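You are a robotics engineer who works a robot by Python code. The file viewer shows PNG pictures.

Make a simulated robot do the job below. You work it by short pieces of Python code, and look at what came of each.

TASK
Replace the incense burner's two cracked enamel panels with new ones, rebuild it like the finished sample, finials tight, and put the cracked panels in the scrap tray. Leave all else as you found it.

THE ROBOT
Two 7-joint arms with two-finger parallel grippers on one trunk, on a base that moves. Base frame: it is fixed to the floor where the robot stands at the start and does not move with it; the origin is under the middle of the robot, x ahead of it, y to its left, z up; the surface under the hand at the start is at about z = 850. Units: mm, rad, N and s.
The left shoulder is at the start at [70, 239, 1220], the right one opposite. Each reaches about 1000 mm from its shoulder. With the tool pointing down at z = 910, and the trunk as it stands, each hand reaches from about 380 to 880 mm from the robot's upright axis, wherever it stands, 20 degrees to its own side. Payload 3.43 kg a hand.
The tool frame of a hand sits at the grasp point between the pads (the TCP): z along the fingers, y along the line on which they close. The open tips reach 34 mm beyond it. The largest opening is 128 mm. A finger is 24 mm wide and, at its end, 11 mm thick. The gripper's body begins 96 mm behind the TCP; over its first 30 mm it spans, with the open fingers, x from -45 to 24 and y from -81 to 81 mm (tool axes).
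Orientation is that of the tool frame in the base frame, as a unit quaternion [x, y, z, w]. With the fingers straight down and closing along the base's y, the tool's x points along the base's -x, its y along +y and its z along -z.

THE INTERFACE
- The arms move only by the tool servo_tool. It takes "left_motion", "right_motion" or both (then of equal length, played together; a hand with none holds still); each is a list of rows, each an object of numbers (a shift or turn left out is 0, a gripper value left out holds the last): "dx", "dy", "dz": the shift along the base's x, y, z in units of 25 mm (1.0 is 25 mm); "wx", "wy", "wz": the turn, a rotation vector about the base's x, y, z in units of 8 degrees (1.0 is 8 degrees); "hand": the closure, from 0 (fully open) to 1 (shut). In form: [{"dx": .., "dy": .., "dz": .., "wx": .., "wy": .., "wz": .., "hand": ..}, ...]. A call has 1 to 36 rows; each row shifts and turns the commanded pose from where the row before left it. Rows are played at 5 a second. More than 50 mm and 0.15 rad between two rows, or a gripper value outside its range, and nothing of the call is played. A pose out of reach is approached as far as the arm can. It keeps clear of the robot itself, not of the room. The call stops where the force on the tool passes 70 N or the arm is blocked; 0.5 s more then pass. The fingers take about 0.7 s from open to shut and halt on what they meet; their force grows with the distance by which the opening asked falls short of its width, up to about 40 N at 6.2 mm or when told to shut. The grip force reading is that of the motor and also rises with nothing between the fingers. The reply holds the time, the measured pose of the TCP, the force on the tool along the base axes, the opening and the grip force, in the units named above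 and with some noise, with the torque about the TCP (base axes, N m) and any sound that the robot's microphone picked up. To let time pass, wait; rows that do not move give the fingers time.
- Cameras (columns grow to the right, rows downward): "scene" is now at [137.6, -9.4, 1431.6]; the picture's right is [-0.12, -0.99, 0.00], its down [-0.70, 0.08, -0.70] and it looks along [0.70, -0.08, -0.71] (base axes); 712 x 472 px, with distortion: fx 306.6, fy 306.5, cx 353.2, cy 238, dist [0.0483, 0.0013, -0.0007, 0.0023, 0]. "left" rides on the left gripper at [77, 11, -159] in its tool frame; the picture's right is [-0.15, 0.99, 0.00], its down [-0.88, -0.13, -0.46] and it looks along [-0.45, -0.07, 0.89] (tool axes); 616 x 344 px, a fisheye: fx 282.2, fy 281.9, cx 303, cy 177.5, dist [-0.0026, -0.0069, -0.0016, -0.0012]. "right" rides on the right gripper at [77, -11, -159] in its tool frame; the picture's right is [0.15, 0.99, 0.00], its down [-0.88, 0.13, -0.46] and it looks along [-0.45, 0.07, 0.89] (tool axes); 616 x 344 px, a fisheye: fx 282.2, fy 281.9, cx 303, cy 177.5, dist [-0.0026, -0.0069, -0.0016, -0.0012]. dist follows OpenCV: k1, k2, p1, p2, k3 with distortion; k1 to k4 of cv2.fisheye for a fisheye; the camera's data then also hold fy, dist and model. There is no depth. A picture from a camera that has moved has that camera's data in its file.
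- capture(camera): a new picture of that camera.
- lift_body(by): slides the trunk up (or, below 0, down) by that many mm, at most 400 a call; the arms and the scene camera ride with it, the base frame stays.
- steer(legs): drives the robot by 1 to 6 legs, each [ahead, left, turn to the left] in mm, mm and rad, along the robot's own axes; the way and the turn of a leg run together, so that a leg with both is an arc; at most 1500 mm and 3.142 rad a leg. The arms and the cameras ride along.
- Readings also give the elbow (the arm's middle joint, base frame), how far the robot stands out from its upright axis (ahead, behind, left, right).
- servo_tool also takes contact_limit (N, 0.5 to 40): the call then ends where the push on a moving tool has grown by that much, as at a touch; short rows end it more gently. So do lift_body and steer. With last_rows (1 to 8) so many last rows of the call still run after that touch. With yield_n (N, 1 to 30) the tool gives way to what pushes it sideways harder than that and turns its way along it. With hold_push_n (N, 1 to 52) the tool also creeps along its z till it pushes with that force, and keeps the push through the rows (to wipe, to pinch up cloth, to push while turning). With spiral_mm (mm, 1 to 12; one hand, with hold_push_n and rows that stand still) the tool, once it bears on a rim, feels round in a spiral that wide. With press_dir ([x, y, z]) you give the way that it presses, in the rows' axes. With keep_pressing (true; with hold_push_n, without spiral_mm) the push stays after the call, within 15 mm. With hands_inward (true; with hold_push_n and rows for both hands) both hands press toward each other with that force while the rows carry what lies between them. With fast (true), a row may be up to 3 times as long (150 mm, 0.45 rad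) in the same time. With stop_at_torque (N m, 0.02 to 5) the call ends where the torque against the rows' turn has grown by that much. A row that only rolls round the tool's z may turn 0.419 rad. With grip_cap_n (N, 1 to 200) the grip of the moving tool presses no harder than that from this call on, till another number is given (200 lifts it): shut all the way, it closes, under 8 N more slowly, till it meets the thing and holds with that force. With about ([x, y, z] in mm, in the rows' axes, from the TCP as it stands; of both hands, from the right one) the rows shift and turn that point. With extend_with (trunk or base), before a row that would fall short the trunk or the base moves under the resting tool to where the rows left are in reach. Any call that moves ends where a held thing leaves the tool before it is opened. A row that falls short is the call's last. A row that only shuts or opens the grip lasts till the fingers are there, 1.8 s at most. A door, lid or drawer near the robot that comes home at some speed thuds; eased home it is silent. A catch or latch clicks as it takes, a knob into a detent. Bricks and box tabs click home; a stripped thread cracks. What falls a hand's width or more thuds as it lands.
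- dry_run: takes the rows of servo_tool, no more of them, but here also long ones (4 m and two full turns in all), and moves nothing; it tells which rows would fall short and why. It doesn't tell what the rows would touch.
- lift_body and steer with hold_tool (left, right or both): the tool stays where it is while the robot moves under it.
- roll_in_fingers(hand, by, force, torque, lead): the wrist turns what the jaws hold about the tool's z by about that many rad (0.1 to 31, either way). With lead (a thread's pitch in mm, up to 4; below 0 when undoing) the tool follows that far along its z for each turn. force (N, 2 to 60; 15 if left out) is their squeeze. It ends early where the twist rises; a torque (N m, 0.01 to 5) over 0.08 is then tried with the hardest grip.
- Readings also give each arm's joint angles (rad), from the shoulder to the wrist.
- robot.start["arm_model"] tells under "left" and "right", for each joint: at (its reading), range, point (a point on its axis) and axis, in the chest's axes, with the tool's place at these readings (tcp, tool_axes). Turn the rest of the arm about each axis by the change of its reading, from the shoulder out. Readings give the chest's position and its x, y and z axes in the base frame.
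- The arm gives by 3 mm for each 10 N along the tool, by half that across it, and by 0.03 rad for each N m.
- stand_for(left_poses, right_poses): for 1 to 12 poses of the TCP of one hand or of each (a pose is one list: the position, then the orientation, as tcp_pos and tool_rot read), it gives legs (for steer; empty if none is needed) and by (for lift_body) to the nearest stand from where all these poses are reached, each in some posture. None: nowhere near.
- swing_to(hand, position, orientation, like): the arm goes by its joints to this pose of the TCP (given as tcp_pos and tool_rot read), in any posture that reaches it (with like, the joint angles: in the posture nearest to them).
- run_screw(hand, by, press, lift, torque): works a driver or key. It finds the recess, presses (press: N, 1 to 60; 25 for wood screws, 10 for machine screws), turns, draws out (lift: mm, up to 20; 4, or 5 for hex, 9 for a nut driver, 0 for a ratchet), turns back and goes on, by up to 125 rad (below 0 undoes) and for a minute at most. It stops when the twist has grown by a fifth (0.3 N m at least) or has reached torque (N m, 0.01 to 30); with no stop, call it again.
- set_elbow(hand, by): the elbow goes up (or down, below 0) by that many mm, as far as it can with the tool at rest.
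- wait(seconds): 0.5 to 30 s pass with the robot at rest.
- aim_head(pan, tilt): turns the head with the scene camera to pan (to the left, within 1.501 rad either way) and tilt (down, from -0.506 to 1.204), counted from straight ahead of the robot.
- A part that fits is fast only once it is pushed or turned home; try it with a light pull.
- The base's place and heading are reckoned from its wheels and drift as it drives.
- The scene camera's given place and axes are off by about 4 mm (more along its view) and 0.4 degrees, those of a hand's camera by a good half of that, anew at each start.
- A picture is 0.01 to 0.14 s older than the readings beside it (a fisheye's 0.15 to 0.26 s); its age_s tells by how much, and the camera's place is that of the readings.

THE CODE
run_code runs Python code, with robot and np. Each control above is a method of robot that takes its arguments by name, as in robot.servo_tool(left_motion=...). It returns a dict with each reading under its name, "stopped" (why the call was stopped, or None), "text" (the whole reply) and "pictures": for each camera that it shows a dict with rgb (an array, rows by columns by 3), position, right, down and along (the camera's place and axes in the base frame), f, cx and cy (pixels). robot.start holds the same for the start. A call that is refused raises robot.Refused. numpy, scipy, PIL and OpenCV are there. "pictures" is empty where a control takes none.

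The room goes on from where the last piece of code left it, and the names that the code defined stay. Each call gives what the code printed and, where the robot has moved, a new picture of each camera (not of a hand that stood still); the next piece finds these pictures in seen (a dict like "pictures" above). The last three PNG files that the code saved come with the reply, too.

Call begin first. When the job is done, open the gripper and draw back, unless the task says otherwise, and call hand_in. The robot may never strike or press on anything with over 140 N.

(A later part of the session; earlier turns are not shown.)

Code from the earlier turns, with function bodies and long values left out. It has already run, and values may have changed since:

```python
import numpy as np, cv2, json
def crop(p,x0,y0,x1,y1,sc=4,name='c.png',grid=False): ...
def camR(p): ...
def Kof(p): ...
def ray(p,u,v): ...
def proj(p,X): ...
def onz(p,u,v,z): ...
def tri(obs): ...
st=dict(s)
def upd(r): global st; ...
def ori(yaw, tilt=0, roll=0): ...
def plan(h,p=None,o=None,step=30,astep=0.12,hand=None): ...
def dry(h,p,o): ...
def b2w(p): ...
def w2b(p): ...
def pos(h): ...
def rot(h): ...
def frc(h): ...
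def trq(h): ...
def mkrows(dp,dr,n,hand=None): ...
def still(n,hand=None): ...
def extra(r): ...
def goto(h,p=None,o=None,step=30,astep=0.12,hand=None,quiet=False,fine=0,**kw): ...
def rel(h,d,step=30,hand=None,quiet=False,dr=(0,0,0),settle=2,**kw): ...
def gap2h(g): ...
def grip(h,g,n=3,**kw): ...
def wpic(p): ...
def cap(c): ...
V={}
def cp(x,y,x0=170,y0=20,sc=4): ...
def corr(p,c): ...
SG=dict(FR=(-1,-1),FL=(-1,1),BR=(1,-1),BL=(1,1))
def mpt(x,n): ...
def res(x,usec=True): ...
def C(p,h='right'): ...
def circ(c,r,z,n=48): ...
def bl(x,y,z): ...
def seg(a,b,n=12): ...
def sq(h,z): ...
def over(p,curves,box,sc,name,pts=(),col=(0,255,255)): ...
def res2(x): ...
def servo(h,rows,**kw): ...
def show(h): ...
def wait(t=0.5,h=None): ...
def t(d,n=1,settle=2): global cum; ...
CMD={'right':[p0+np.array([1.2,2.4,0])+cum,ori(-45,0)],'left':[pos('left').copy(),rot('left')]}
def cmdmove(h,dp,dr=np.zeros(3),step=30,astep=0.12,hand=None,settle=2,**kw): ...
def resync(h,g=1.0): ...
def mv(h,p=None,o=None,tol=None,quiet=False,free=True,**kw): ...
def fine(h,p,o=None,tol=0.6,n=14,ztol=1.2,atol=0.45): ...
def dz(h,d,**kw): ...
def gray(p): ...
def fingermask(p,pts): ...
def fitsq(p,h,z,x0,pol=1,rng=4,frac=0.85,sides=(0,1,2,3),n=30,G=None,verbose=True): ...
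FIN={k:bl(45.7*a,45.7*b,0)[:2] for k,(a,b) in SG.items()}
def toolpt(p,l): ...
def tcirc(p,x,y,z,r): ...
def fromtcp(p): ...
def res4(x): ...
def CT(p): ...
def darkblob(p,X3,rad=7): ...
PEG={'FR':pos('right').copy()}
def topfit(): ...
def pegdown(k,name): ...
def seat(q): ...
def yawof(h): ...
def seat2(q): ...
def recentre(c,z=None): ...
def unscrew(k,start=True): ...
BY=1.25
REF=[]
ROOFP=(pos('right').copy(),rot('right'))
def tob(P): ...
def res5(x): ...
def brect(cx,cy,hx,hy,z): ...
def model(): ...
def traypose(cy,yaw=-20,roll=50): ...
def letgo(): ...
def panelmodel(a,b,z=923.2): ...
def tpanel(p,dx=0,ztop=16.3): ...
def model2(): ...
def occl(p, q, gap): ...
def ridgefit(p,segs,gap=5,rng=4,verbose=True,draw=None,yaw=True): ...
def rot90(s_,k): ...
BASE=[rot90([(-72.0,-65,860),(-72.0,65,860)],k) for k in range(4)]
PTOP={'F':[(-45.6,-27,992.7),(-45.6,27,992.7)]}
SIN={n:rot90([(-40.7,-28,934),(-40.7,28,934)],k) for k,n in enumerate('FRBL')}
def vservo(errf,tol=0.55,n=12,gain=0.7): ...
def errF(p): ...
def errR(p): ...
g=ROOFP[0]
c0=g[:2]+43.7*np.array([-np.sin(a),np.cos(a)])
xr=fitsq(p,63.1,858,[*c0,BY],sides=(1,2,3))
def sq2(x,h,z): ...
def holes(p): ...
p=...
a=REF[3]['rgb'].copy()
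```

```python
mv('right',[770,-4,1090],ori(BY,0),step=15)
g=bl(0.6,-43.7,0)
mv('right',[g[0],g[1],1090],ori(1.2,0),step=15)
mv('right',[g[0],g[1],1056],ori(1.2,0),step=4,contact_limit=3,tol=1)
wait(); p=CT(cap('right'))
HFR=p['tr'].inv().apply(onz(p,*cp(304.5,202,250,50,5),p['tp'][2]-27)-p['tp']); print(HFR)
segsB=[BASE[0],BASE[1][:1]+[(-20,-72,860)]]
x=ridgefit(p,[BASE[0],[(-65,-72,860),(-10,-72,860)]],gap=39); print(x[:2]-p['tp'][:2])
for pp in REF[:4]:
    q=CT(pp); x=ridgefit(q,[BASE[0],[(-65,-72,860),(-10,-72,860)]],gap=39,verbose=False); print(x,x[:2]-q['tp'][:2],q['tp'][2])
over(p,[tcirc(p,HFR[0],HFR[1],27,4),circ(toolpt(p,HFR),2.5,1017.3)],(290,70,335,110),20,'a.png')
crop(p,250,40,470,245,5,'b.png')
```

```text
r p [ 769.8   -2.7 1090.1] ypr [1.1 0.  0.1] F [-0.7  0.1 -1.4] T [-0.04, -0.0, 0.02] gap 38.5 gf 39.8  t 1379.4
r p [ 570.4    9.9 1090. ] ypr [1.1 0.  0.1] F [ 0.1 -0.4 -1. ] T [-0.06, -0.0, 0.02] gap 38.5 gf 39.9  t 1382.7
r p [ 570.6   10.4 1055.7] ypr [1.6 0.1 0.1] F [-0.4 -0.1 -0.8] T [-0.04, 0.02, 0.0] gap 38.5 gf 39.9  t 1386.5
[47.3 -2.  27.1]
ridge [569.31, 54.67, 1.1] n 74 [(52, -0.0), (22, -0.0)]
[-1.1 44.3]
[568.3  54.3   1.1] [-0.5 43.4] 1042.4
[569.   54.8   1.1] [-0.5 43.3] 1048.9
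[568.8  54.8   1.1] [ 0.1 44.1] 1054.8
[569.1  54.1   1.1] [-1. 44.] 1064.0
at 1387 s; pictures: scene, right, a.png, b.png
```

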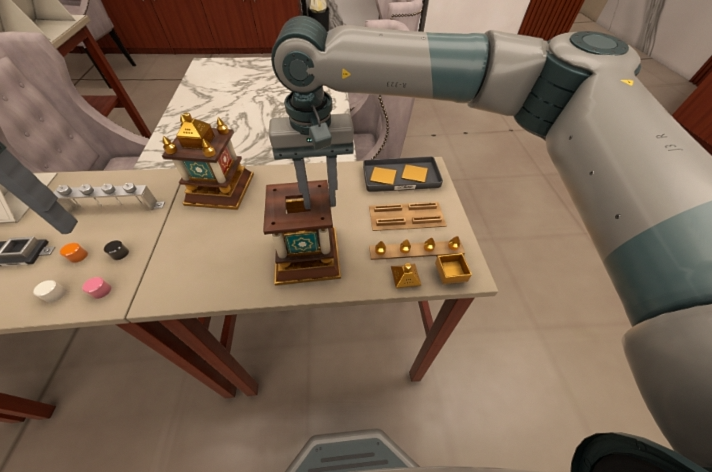

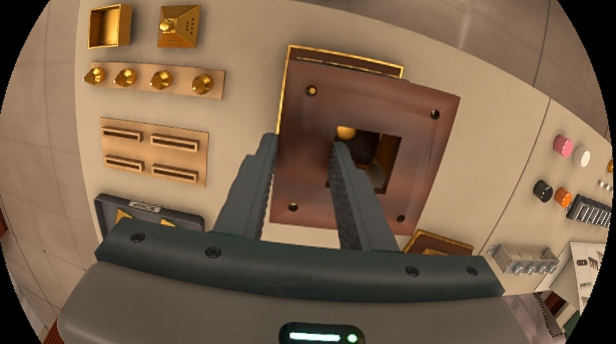

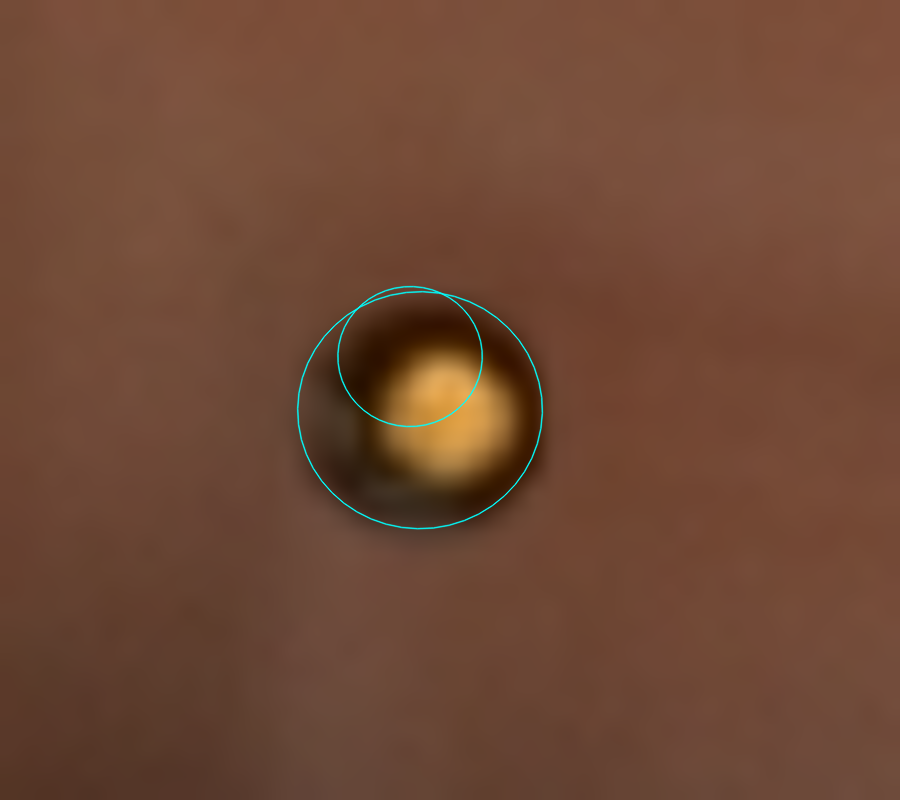

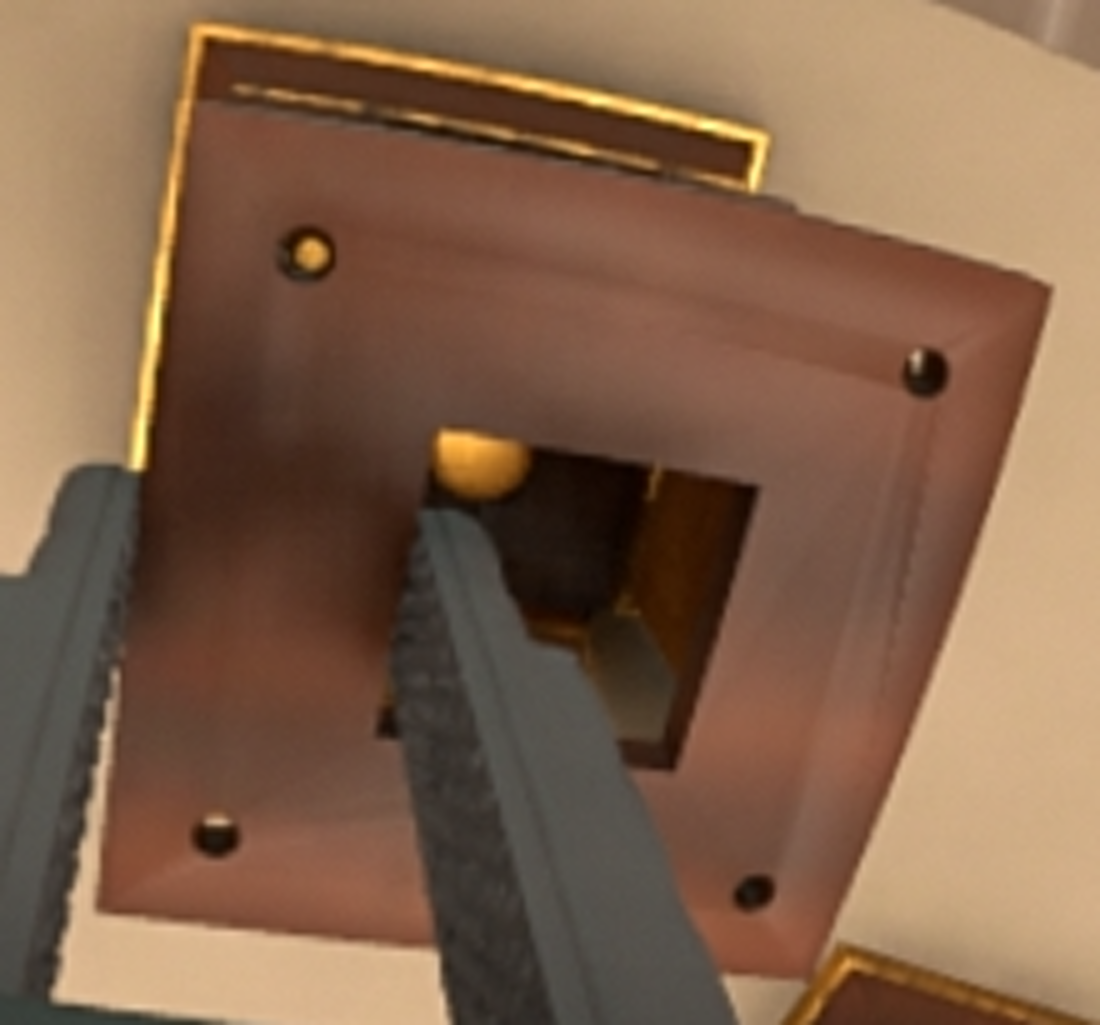

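```python
def brightblob(p,q,rad=5):
    G=gray(p); u,v=np.round(q).astype(int); yy,xx=np.mgrid[v-rad:v+rad+1,u-rad:u+rad+1]
    w=G[v-rad:v+rad+1,u-rad:u+rad+1]*(np.hypot(xx-q[0],yy-q[1])<=rad); d=np.clip(w-0.75*w.max(),0,None)
    return (d*xx).sum()/d.sum(),(d*yy).sum()/d.sum()
def errRoof(p):
    h=toolpt(p,HFR); b=brightblob(p,proj(p,h)[0],6); e=(onz(p,*b,1017.3)-h)[:2]
    x=ridgefit(p,[BASE[0],[(-65,-72,860),(-10,-72,860)]],gap=39,verbose=False); e2=x[:2]-p['tp'][:2]-[-3.0,43.9]
    print('   stud',e,'base',e2,'yaw',round(yawof('right'),2),round(x[2],2)); return (e+e2)/2
mv('right',CMD['right'][0]+[1,0.3,-1],ori(0.9,0))
for i in range(3):
    if abs(yawof('right')-0.9)<0.25: break
    cmdmove('right',[0,0,0],[0,0,np.radians(0.6*(0.9-yawof('right')))])
vservo(errRoof,tol=0.6)
dz('right',1026-CMD['right'][0][2],step=0.8,settle=0,contact_limit=3.5); wait(0.5,'right')
crop(cap('right'),250,40,470,245,5,'b.png')
```

```text
r p [ 570.5   10.6 1055.3] ypr [ 1.1  0.3 -0.1] F [-0.   0.1 -1.3] T [-0.04, 0.01, 0.0] gap 38.5 gf 40.4  t 1387.7
   stud [1.8 1.1] base [1.7 0.1] yaw 1.06 1.07
  err [1.7 0.6] tcp [ 570.6   10.7 1055.4]
   stud [-0.   0.2] base [-0.2 -0.6] yaw 1.06 1.08
  err [-0.1 -0.2] tcp [ 572.3   12.2 1055.1]
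  >> stopped in row 35 (right hand): the force on the tool changed by as much as was asked; the commanded pose now lies on the row's line, as far along as the tool got
r p [ 570.7   11.7 1031.2] ypr [ 1.1 -0.1  0.3] F [-0.2 -0.9  0.3] T [0.04, 0.0, 0.02] gap 38.5 gf 40.5 STOP t 1396.9
r p [ 570.7   11.7 1031.2] ypr [ 1.1 -0.1  0.3] F [-0.1 -0.4 -0.3] T [0.02, -0.06, 0.0] gap 38.5 gf 39.9  t 1397.5
   meanF [-0.8  0.1 -0.4]
at 1397 s; pictures: scene, right, b.png
```

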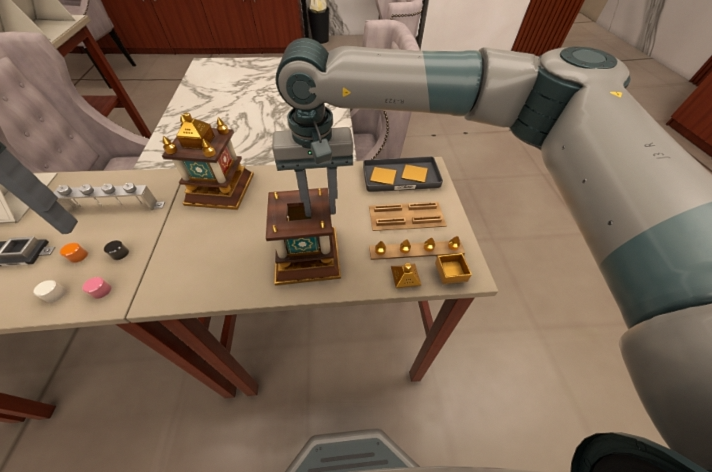

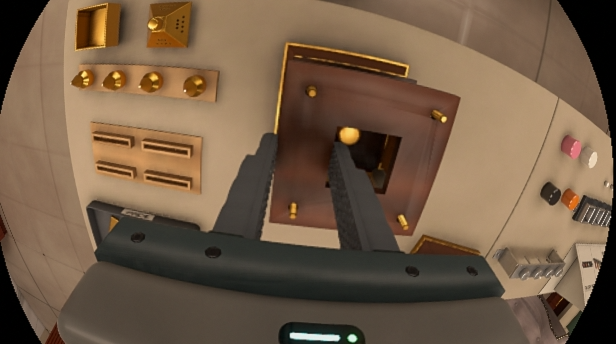

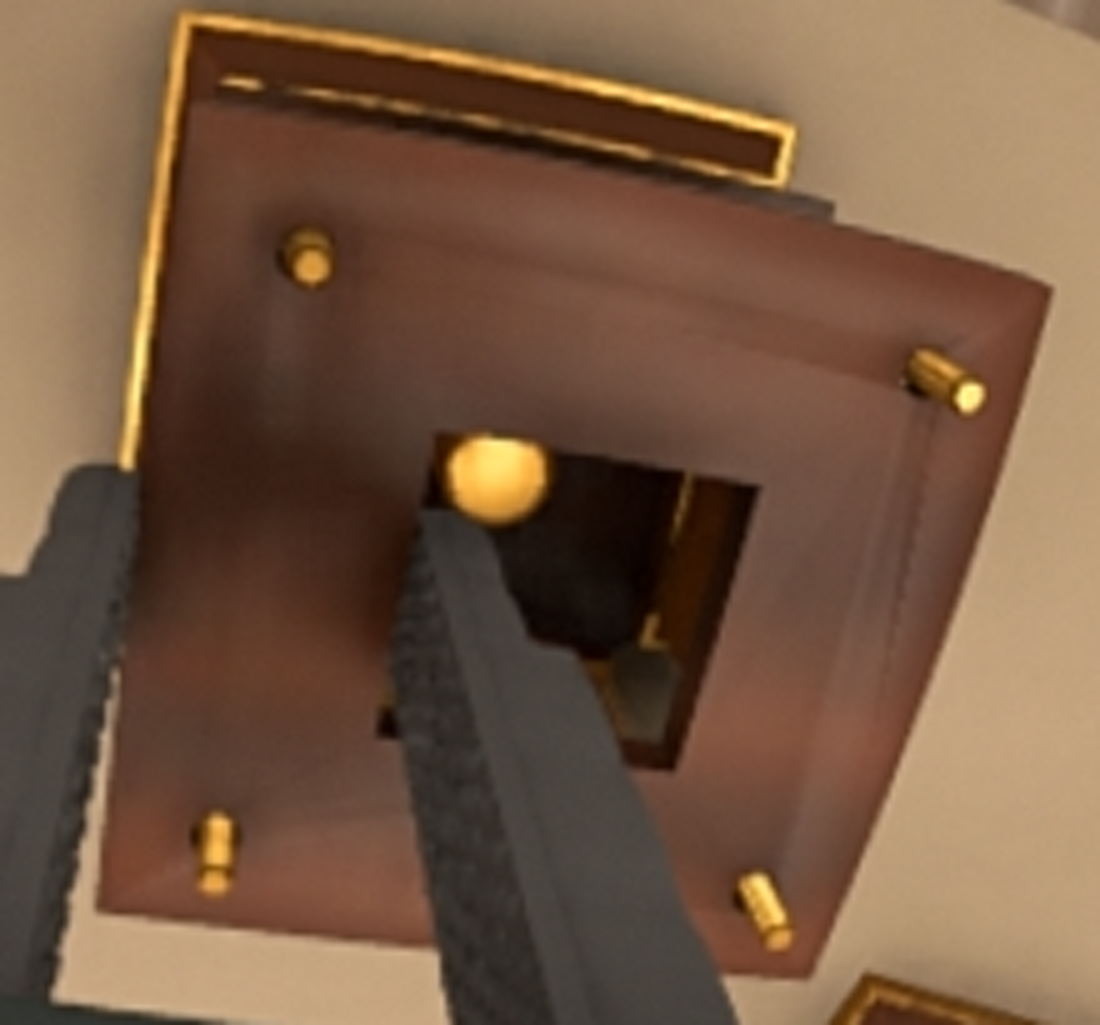

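```python
grip('right',54)
dz('right',25,step=5,contact_limit=4)
dz('right',50,step=15)
V['t5']=topfit(); p=CT(V['t5'])
print([onz(p,*brightblob(p,proj(p,np.r_[FIN[k],1017.3])[0],4),1017.3) for k in FIN])
crop(p,220,10,400,180,6,'a.png')
def pickfin(k):
    g=PEG[k]
    mv('right',[g[0],g[1],1100],ori(0,0),hand=gap2h(42),quiet=True)
    mv('right',[g[0],g[1],935],ori(0,0),step=20,quiet=True)
    mv('right',[g[0],g[1],892.5],ori(0,0),step=6,tol=0.8,contact_limit=4)
    assert not st['stopped']
    wait(); return CT(cap('right'))
p=pickfin('FR'); over(p,[tcirc(p,0,0,37.5,13),tcirc(p,0,0,22.5,13)],(265,110,345,190),10,'b.png',pts=[toolpt(p,[0,0,-5.5])])
```

```text
r p [ 573.8   12.4 1032.2] ypr [ 1.1 -0.1  0.1] F [ 0.1 -0.3 -0.3] T [-0.01, 0.01, 0.01] gap 53.7 gf 0.1  t 1399.1
r p [ 573.6   11.  1054.9] ypr [ 1.1 -0.1  0.1] F [-0.   0.3  0. ] T [0.01, -0.01, 0.04] gap 53.7 gf 0.0  t 1400.7
r p [ 573.    11.5 1107.1] ypr [ 1.1 -0.   0.3] F [-0.5 -1.1  0.1] T [-0.02, -0.01, -0.02] gap 53.7 gf 0.0  t 1402.0
fit [568.54, 55.17, 1.38, 0.29] n 96 med 0.13
fit [570.32, 55.17, 1.19, 0.44] n 96 med 0.13
[array([ 524.9,    8.6, 1017.3]), array([ 523.1,  100.3, 1017.3]), array([ 616.4,   10.5, 1017.3]), array([ 614.5,  102. , 1017.3])]
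r p [ 559.5 -121.9  891.8] ypr [ 0.3  0.1 -0. ] F [-0.7  0.1 -0.5] T [-0.01, 0.04, 0.01] gap 42.2 gf 0.1  t 1410.6
at 1411 s; pictures: scene, right, a.png, b.png
```

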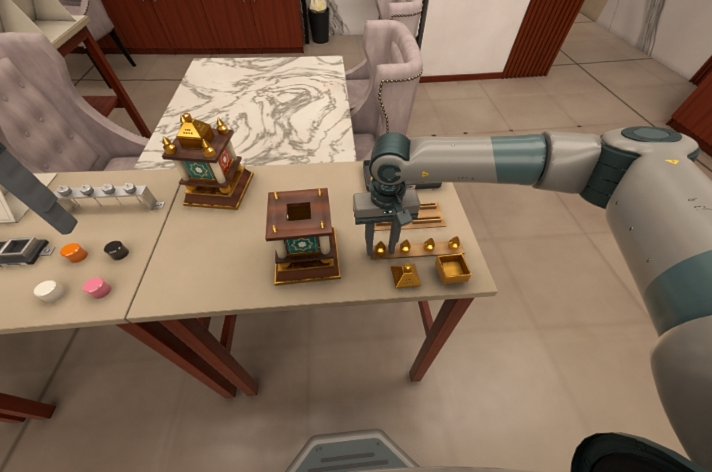

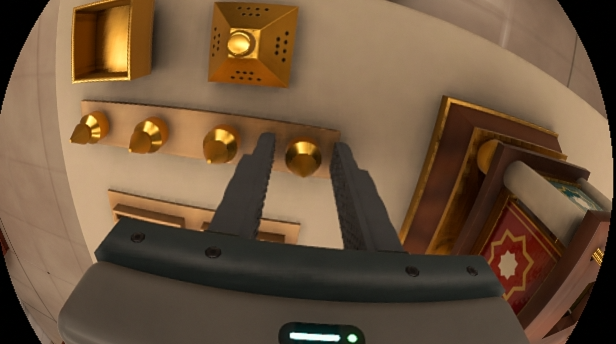

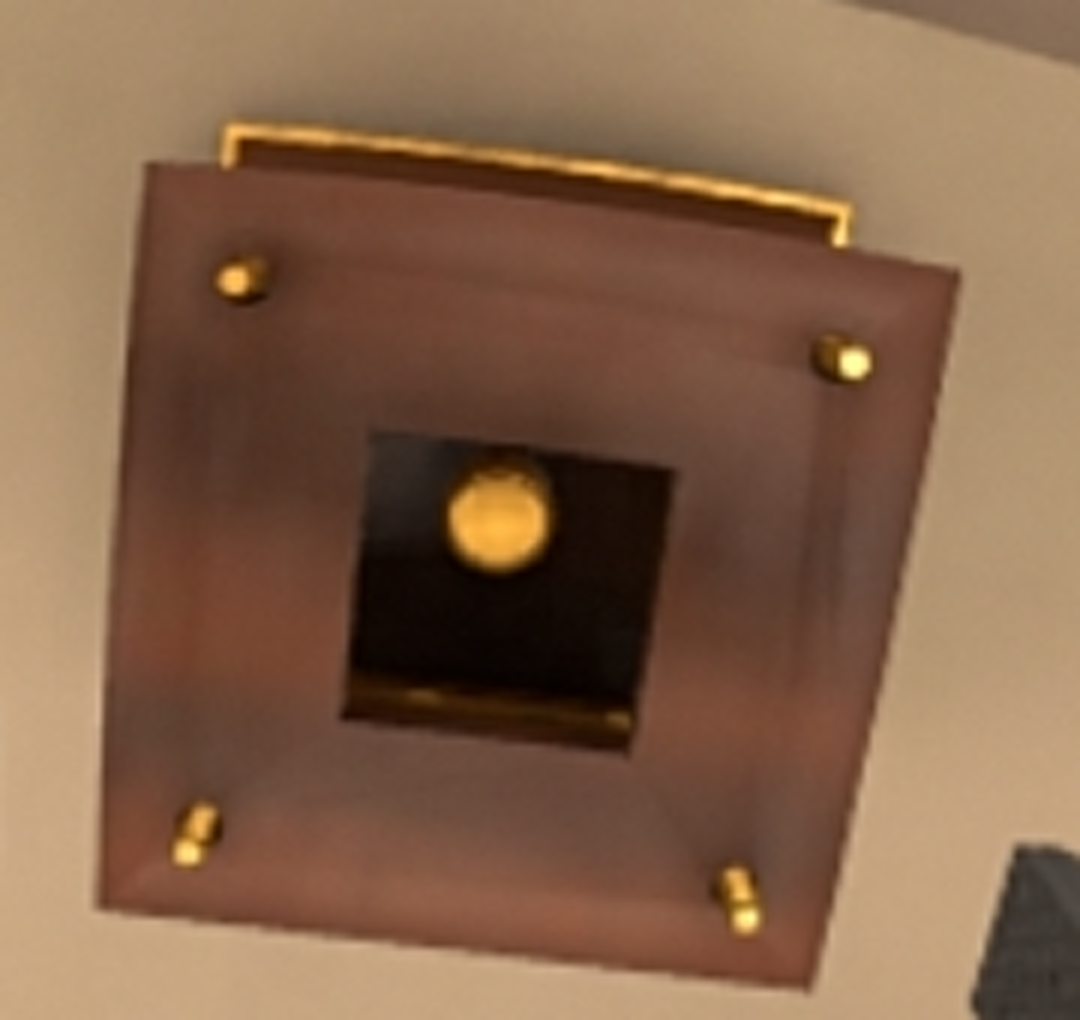

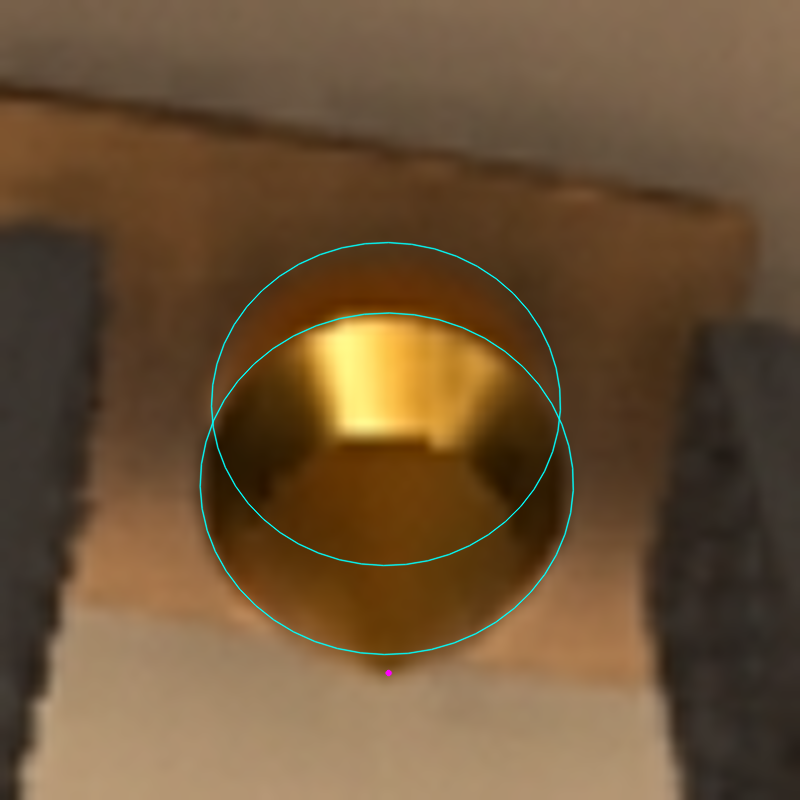

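```python
BC=np.array([569.2,55.0]); BY=1.15
FIN={k:bl(45.7*a,45.7*b,0)[:2] for k,(a,b) in SG.items()}
def liftfin():
    grip('right',0,n=5,grip_cap_n=20)
    dz('right',16,step=1.5,contact_limit=4); assert not st['stopped']
    mv('right',np.r_[CMD['right'][0][:2],1100],None,step=20,quiet=True)
def hover(k,yaw):
    c=FIN[k]
    mv('right',[c[0],c[1],1100],ori(yaw,0),quiet=True)
    mv('right',[c[0],c[1],1058],ori(yaw,0),step=6,contact_limit=3); assert not st['stopped']
    wait(); return CT(cap('right'))
liftfin(); p=hover('FR',0)
for k in ('FL','BR','BL'):
    q=proj(p,np.r_[FIN[k],1017.3])[0]; print(k,q,onz(p,*brightblob(p,q,4),1017.3)[:2]-FIN[k])
x=ridgefit(p,[BASE[0],BASE[1]],gap=26); print(x[:2]-BC, FIN['FR']-p['tp'][:2])
over(p,[circ(FIN[k],2.5,1017.3) for k in FIN]+[tcirc(p,0,0,22,13)],(260,70,450,245),6,'a.png')
```

```text
r p [ 559.7 -121.8  891.8] ypr [ 0.3  0.2 -0.1] F [0.7 0.1 0.1] T [-0.01, -0.01, 0.0] gap 25.3 gf 19.4  t 1412.8
r p [ 560.5 -121.8  910. ] ypr [ 0.3  0.2 -0.1] F [ 0.8 -0.3 -0.9] T [-0.01, -0.01, -0.02] gap 25.3 gf 19.9  t 1415.7
r p [ 524.8    7.1 1057.8] ypr [ 0.3 -0.2  0.1] F [ 0.   0.  -0.4] T [0.01, 0.06, 0.01] gap 25.3 gf 19.2  t 1422.1
FL [415.8 163.3] [0.2 0. ]
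BR [291.6 241.2] [-1.3 -0.3]
BL [385.7 248.3] [-3.3 -1.6]
ridge [568.61, 53.59, 1.26] n 75 [(52, 0.0), (23, 0.0)]
[-0.6 -1.4] [-0.4  1.3]
at 1423 s; pictures: scene, right, a.png
```

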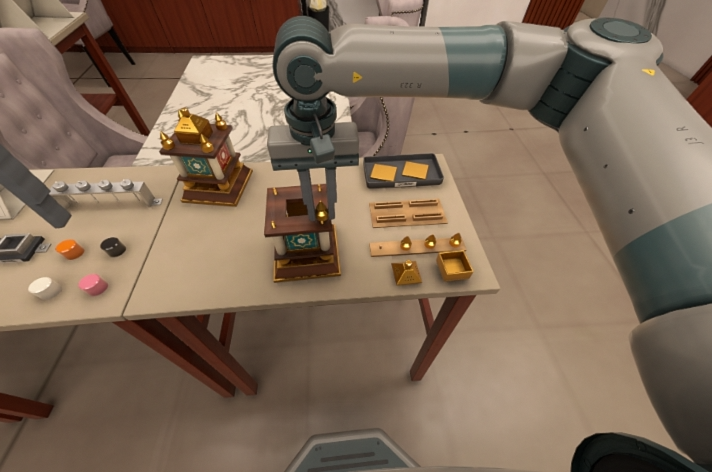

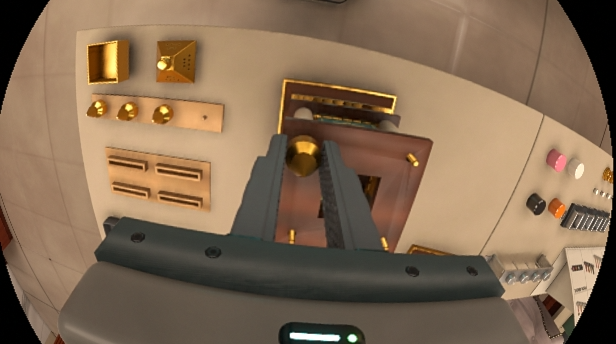

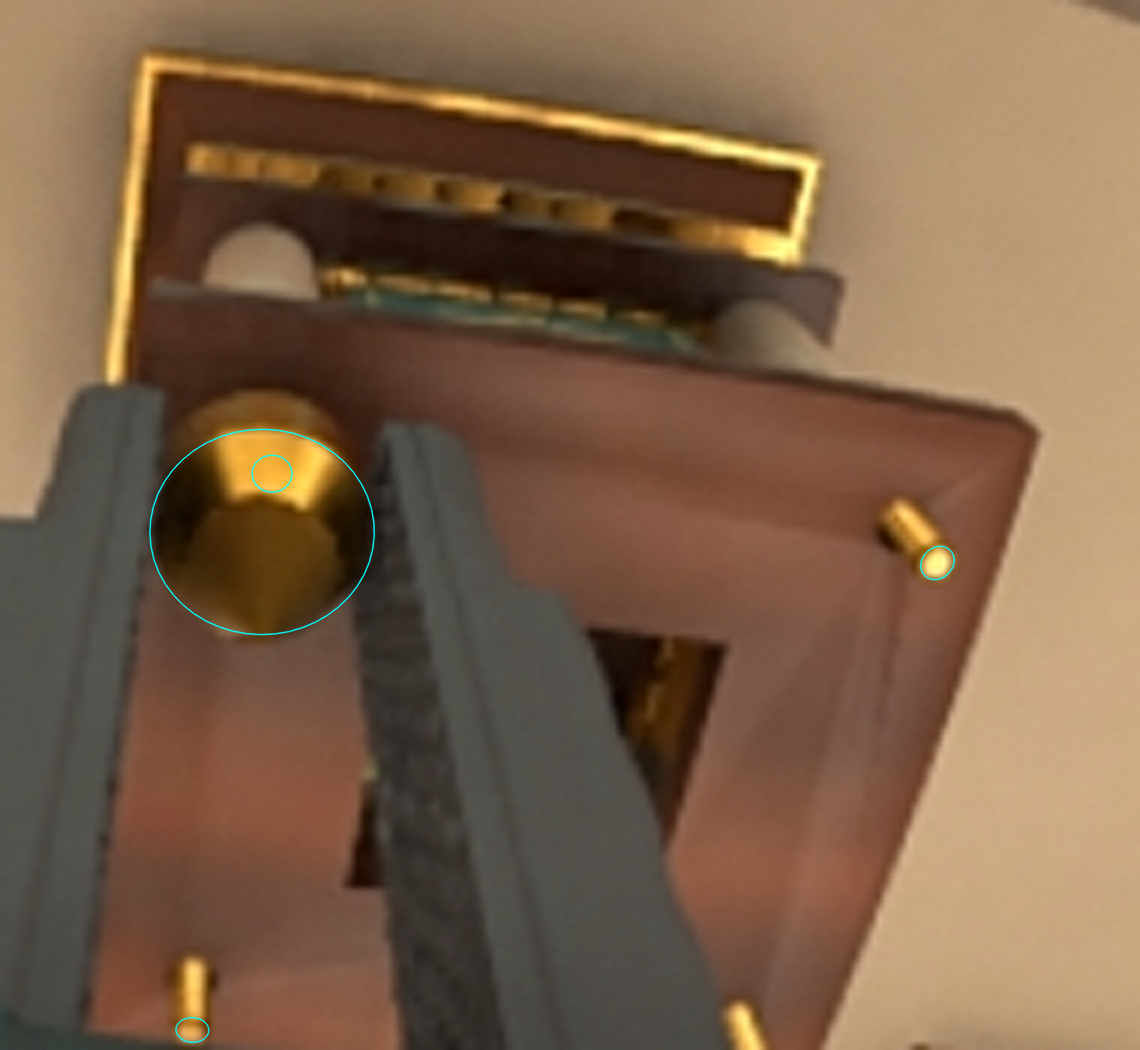

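```python
def mkerr(k,segs,bias=(-0.4,0.9)):
    def e(p):
        x=ridgefit(p,segs,gap=26,verbose=False); a=np.radians(BY); sx,sy=SG[k]
        c=x[:2]+45.7*np.array([sx*np.cos(a)-sy*np.sin(a),sx*np.sin(a)+sy*np.cos(a)])
        return c+p['tr'].apply([*bias,0])[:2]-p['tp'][:2]
    return e
def ontostud():
    dz('right',1038-CMD['right'][0][2],step=0.8,settle=0,contact_limit=3.5); wait(0.5,'right')
    if pos('right')[2]>1048:
        r=servo('right',still(10),hold_push_n=4,spiral_mm=2.5); resync('right'); wait(0.5,'right')
vservo(mkerr('FR',[BASE[0],BASE[1]]),tol=0.6)
ontostud()
crop(cap('scene'),255,170,355,290,8,'b.png')
```

```text
err [-0.6  0.8] tcp [ 524.8    7.1 1057.6]
  err [ 0.2 -0.5] tcp [ 524.     8.8 1056.9]
  >> stopped in row 16 (right hand): the force on the tool changed by as much as was asked; the commanded pose now lies on the row's line, as far along as the tool got
r p [ 524.9    8.4 1047.4] ypr [ 0.3 -0.1  0.1] F [-0.9 -0.5  0.5] T [-0.01, 0.06, 0.03] gap 25.2 gf 19.7 STOP t 1428.2
r p [ 524.9    8.4 1047.4] ypr [ 0.3 -0.1  0.1] F [-1.  -0.1  0.6] T [-0.02, 0.06, -0.03] gap 25.2 gf 19.4  t 1428.7
   meanF [-1.1  0.1  1.2]
at 1429 s; pictures: scene, right, b.png
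```

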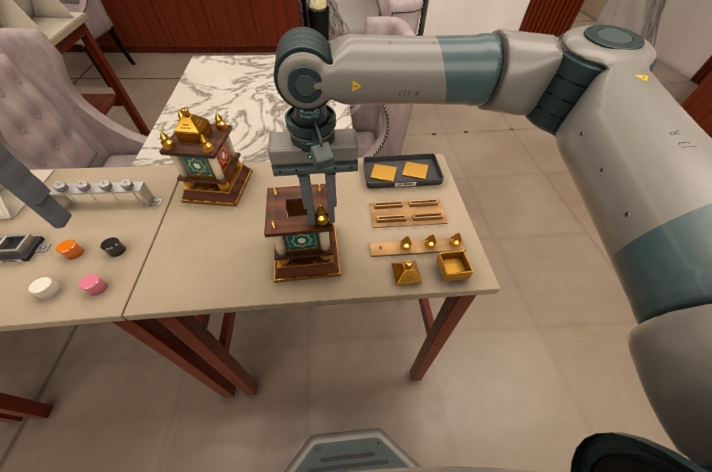

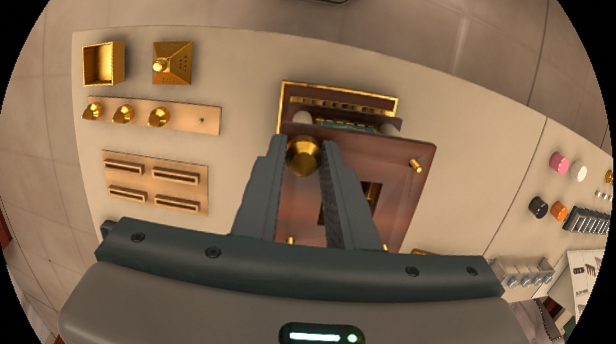

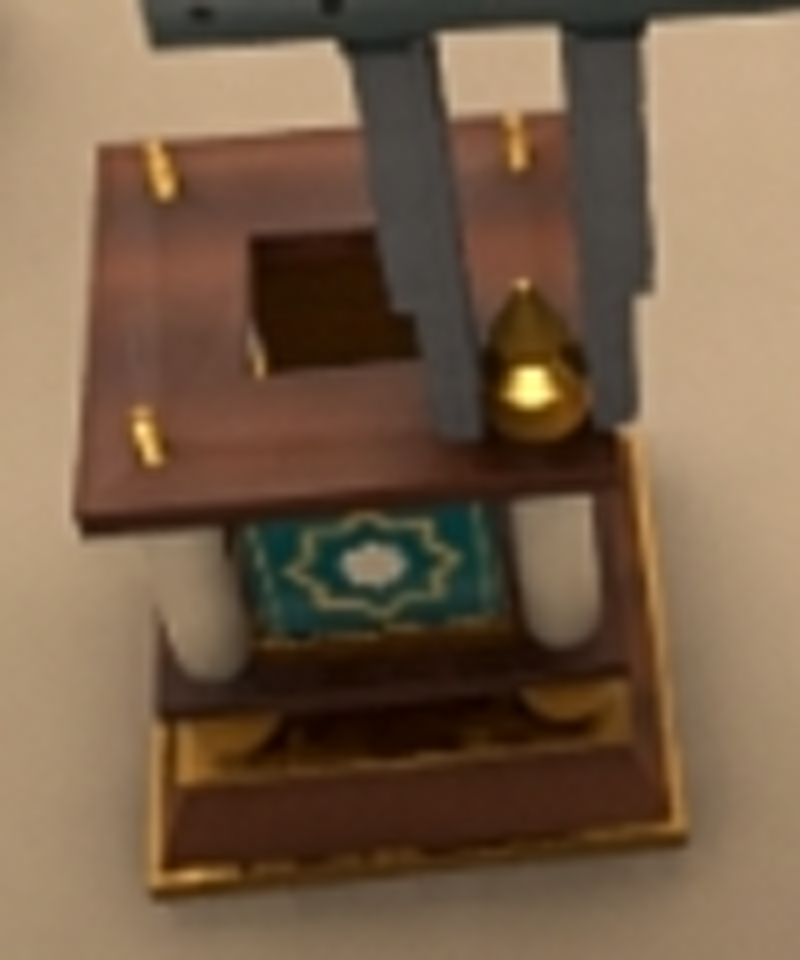

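```python
def turn(deg,astep=0.15,**kw):
    r=cmdmove('right',[0,0,0],[0,0,np.radians(deg)],astep=astep,**kw); return r
for i in range(4):
    r=turn(-45,hold_push_n=3,stop_at_torque=0.12); CMD['right'][0][2]=pos('right')[2]; show('right')
    if r['stopped']: break
wait(0.5,'right')
```

```text
r p [ 524.8    8.2 1047.2] ypr [-45.   -0.2   0.2] F [-0.8  0.5  2.1] T [0.04, -0.02, 0.06] gap 25.2 gf 20.1  t 1430.5
r p [ 524.6    8.1 1047.1] ypr [-90.   -0.3   0. ] F [-1.8 -1.8  2.9] T [0.04, -0.01, 0.03] gap 25.2 gf 19.2  t 1432.4
r p [ 524.4    8.3 1046.9] ypr [-135.1   -0.3    0.1] F [-1.5 -1.8  3.6] T [-0.01, 0.16, 0.05] gap 25.2 gf 18.6  t 1434.3
r p [ 524.1    9.5 1046.1] ypr [180.   -0.4   0.3] F [-2.4  0.3  2.2] T [0.04, 0.16, 0.08] gap 25.2 gf 18.7  t 1436.2
r p [ 524.1    9.5 1046.1] ypr [180.   -0.4   0.3] F [-3.   1.8  2.5] T [0.06, 0.1, 0.0] gap 25.2 gf 18.8  t 1436.7
   meanF [-2.8  1.4  2.1]
at 1437 s; pictures: scene, right
```

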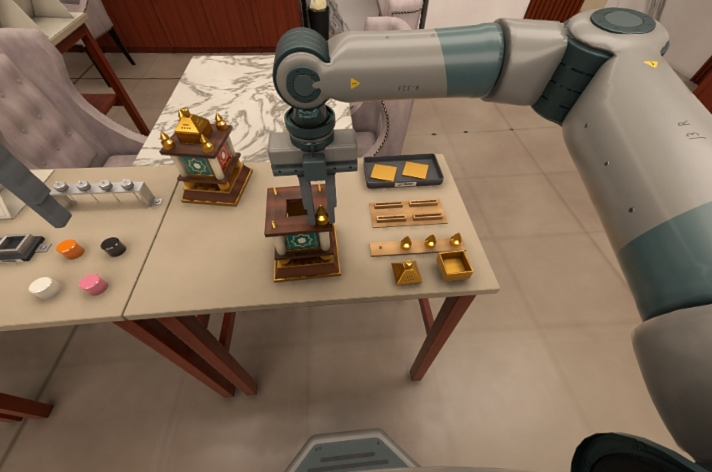

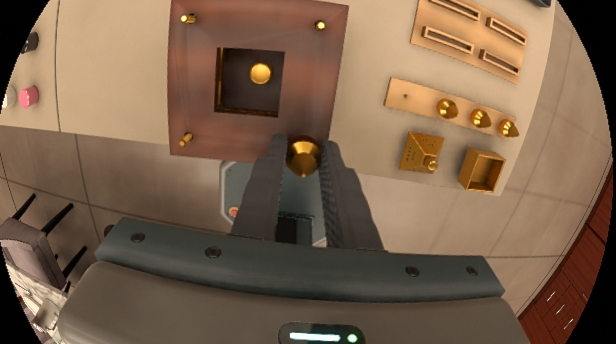

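```python
def rundown(k,maxcalls=4,by=12.5,**kw):
    tot=0
    for i in range(maxcalls):
        r=upd(robot.roll_in_fingers(hand='right',by=by,force=20,lead=0.9,**kw)); extra(r); show('right'); tot+=r.get('fingers rolled',0)
        if r['stopped']: print(r['stopped']); resync('right'); break
        recentre(FIN[k],max(pos('right')[2],1041.5))
    print('total',tot); return r
r=rundown('FR',maxcalls=3)
wait(0.5); p=CT(cap('right'))
over(p,[circ(p['tp'],13,1020),circ(p['tp'],13,1005)],(260,110,350,200),10,'a.png',pts=[np.r_[p['tp'][:2],z] for z in (1047,1052)])
```

```text
>> fingers rolled: 12.497
  >> strokes: 5
r p [ 522.9    9.1 1044.8] ypr [-176.1   -0.8   -0.2] F [ 0.4  0.1 -0.2] T [0.02, -0.01, 0.01] gap 39.7 gf 0.1  t 1481.2
  >> fingers rolled: 11.606
  >> strokes: 7
r p [ 522.6    8.8 1043.5] ypr [-121.8   -1.    -0.5] F [-0.1 -0.1 -0.5] T [0.01, 0.01, 0.0] gap 39.8 gf 0.0 STOP t 1540.7
it turns too hard, or the strokes slip, at about 0.35 N m
total 24.103
at 1541 s; pictures: scene, right, a.png
```

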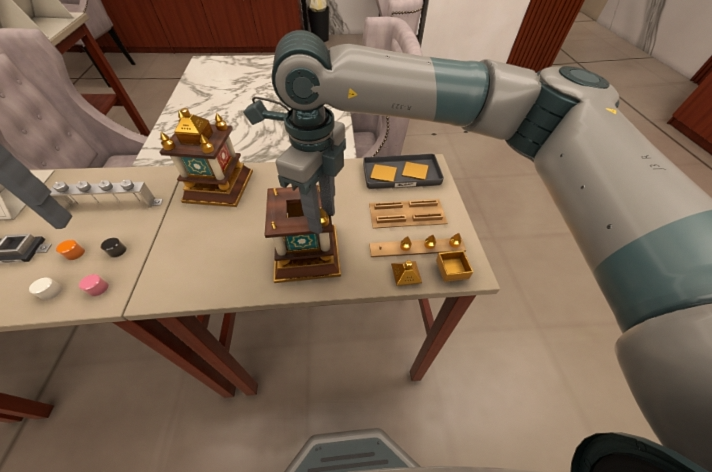

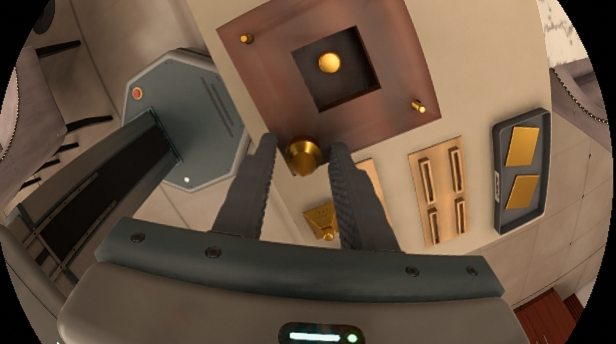

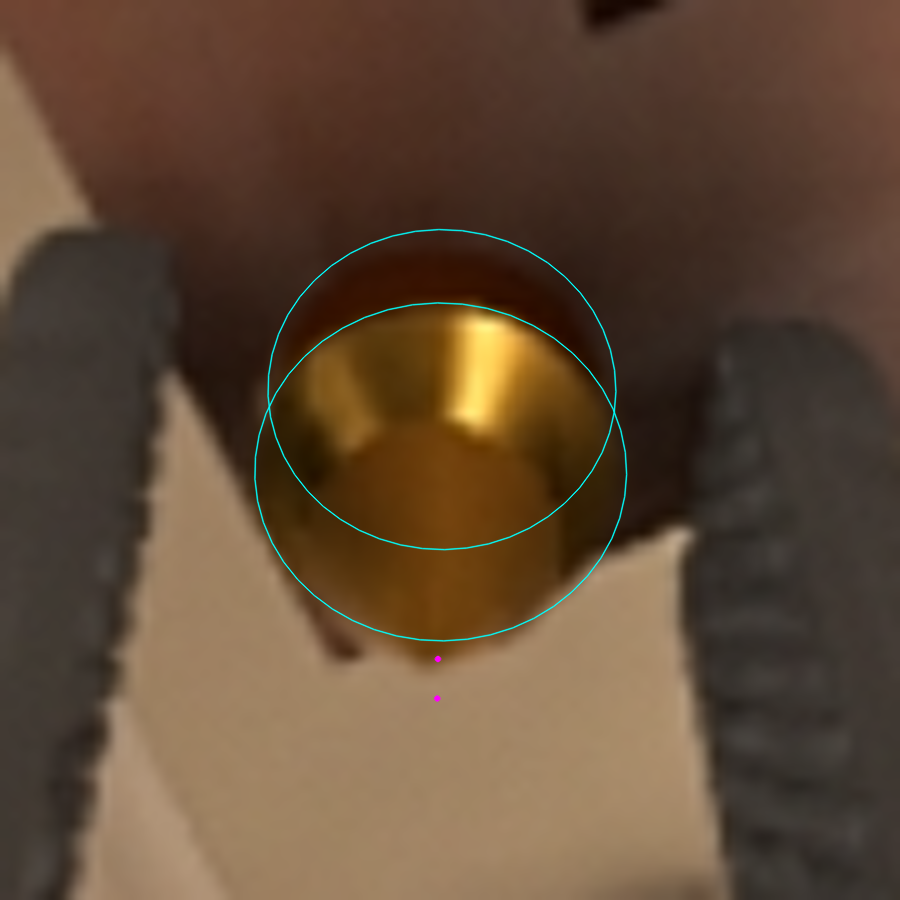

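```python
def torquetest(k,lim=0.3,n=8,stepdeg=2):
    recentre(FIN[k],1042)
    grip('right',0,n=5,grip_cap_n=35); y0=yawof('right'); out=[]
    for i in range(n):
        turn(-stepdeg,astep=0.02,settle=3); T=trq('right')[2]; out.append((round((y0-yawof('right')+180)%360-180,1),round(T,2)))
        if T>lim: break
    print(k,out); grip('right',42); resync('right')
torquetest('FR')
dz('right',60,step=10)
mv('right',None,ori(-60,0))
V['t6']=topfit(); crop(V['t6'],220,10,400,180,6,'a.png')
```

```text
r p [ 524.5    8.9 1043.3] ypr [-121.7    0.3   -0.2] F [-1.9  2.6  0. ] T [0.08, 0.26, -0.04] gap 24.7 gf 31.3  t 1543.7
FR [(np.float64(1.6), np.float64(0.2)), (np.float64(3.3), np.float64(0.19)), (np.float64(5.4), np.float64(0.25)), (np.float64(7.7), np.float64(0.16)), (np.float64(9.3), np.float64(0.25)), (np.float64(11.5), np.float64(0.28)), (np.float64(13.4), np.float64(0.28)), (np.float64(15.6), np.float64(0.3))]
r p [ 524.6    8.8 1043.4] ypr [-137.3    0.3   -0.4] F [-0.5  0.1  0.6] T [0.03, 0.01, 0.0] gap 41.7 gf 0.1  t 1554.7
r p [ 525.1    7.9 1102.5] ypr [-137.6    0.6    0.1] F [ 0.6 -1.1  0.7] T [-0.01, 0.01, 0.03] gap 41.7 gf 0.1  t 1556.4
r p [ 525.9    8.2 1102.6] ypr [-60.6  -0.1  -0.1] F [ 1.2  0.5 -0.1] T [0.02, -0.01, 0.0] gap 41.7 gf 0.0  t 1559.3
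fit [569.53, 53.45, 1.22, 0.53] n 96 med 0.14
fit [570.27, 54.54, 0.91, 0.34] n 96 med 0.16
at 1562 s; pictures: scene, right, a.png
```

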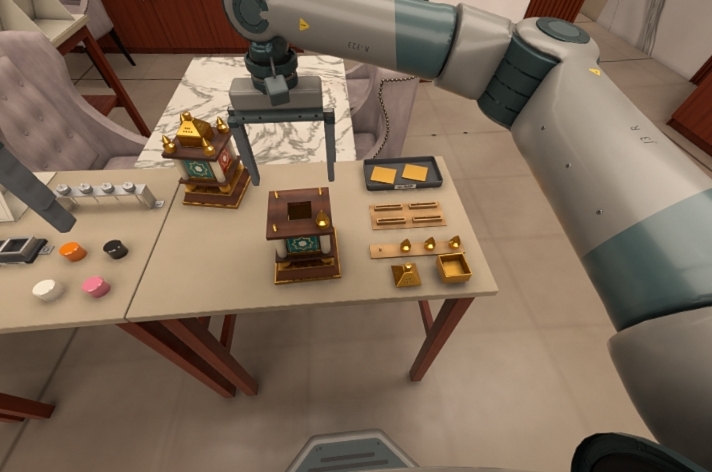

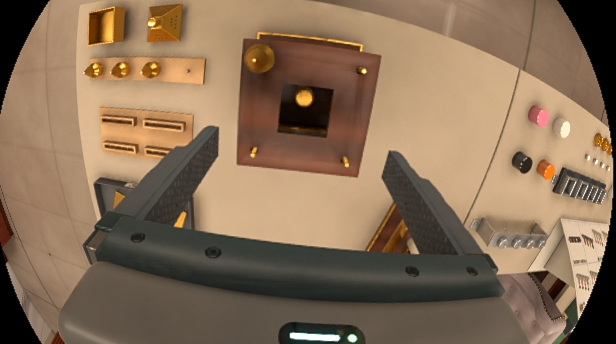

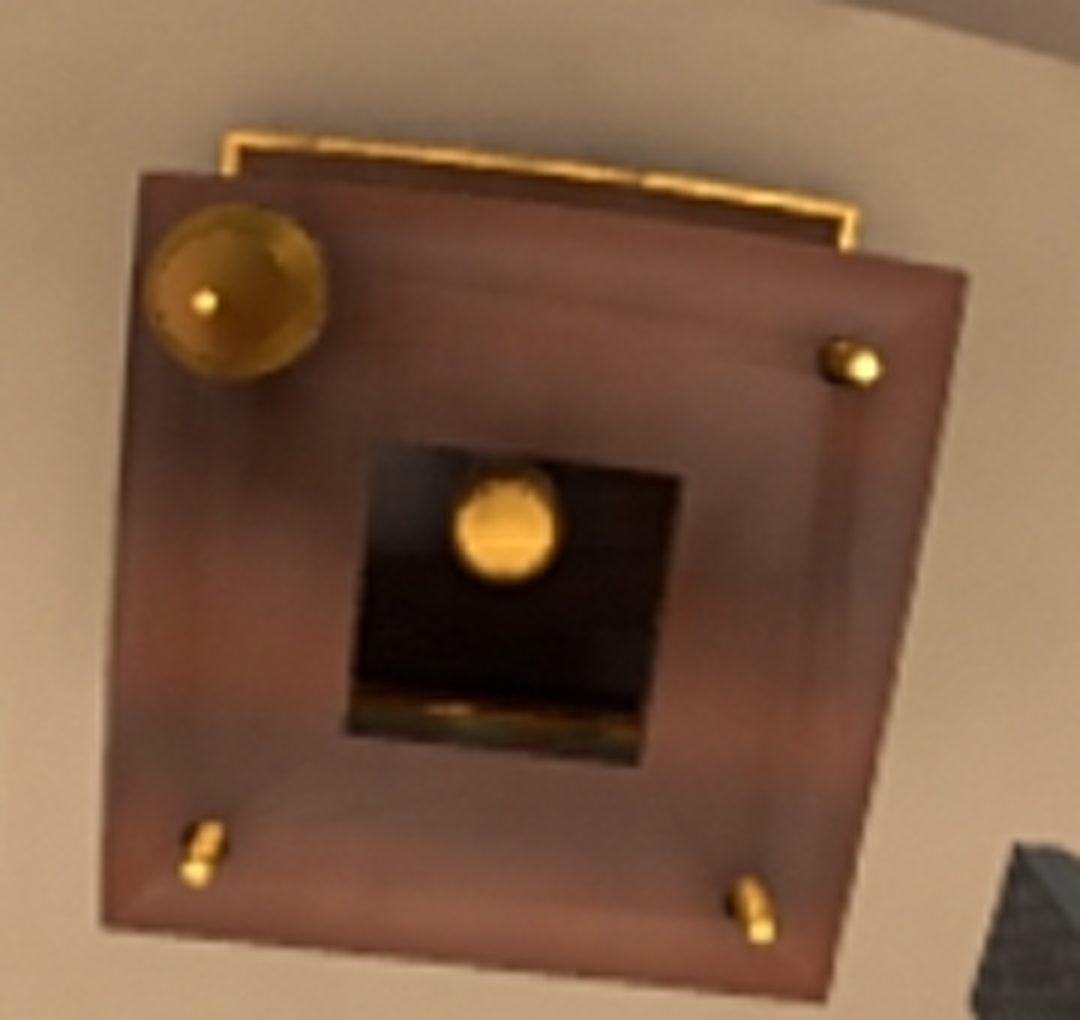

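```python
p=pickfin('BL'); over(p,[tcirc(p,0,0,37.5,13),tcirc(p,0,0,22.5,13)],(265,110,345,190),8,'b.png',pts=[toolpt(p,[0,0,-5.5])])
liftfin()
mv('right',[580,-100,1105],ori(-90,0))
p=hover('BL',-180)
for k in ('FL','BR'):
    q=proj(p,np.r_[FIN[k],1017.3])[0]; print(k,q,onz(p,*brightblob(p,q,4),1017.3)[:2]-FIN[k])
x=ridgefit(p,[BASE[2],BASE[3]],gap=26); print(x[:2]-BC, FIN['BL']-p['tp'][:2])
over(p,[circ(FIN[k],2.5,1017.3) for k in FIN]+[tcirc(p,0,0,22,13)],(260,70,450,245),6,'a.png')
```

```text
r p [ 556.2 -302.4  893.1] ypr [ 0.2 -0.2  0.1] F [-0.5  0.4 -0.2] T [-0.01, 0.01, 0.0] gap 41.7 gf 0.0  t 1573.5
r p [ 556.1 -300.9  892.3] ypr [-0.  -0.  -0.1] F [ 0.3  0.  -0.2] T [0.03, 0.03, -0.01] gap 24.7 gf 19.8  t 1576.0
r p [ 555.1 -301.7  910.3] ypr [-0.  -0.1  0. ] F [ 0.1 -0.2 -1.2] T [-0.03, 0.01, 0.01] gap 24.7 gf 19.9  t 1578.8
r p [ 580.4 -100.3 1104.6] ypr [-90.3   0.2   0.1] F [-0.4 -1.2 -1.3] T [-0.01, -0.01, -0.01] gap 24.7 gf 20.2  t 1585.1
r p [ 613.6  103.3 1058.9] ypr [179.7   0.1   0.2] F [-0.3  0.6 -0.4] T [0.02, 0.02, -0.04] gap 24.7 gf 20.5  t 1591.2
FL [292.9 240.9] [-0.4  1.5]
BR [415.6 161.8] [-0.7  1. ]
ridge [569.47, 57.87, 0.98] n 72 [(52, -0.0), (20, 0.0)]
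[0.3 2.9] [ 0.3 -1.6]
at 1592 s; pictures: scene, right, b.png, a.png
```

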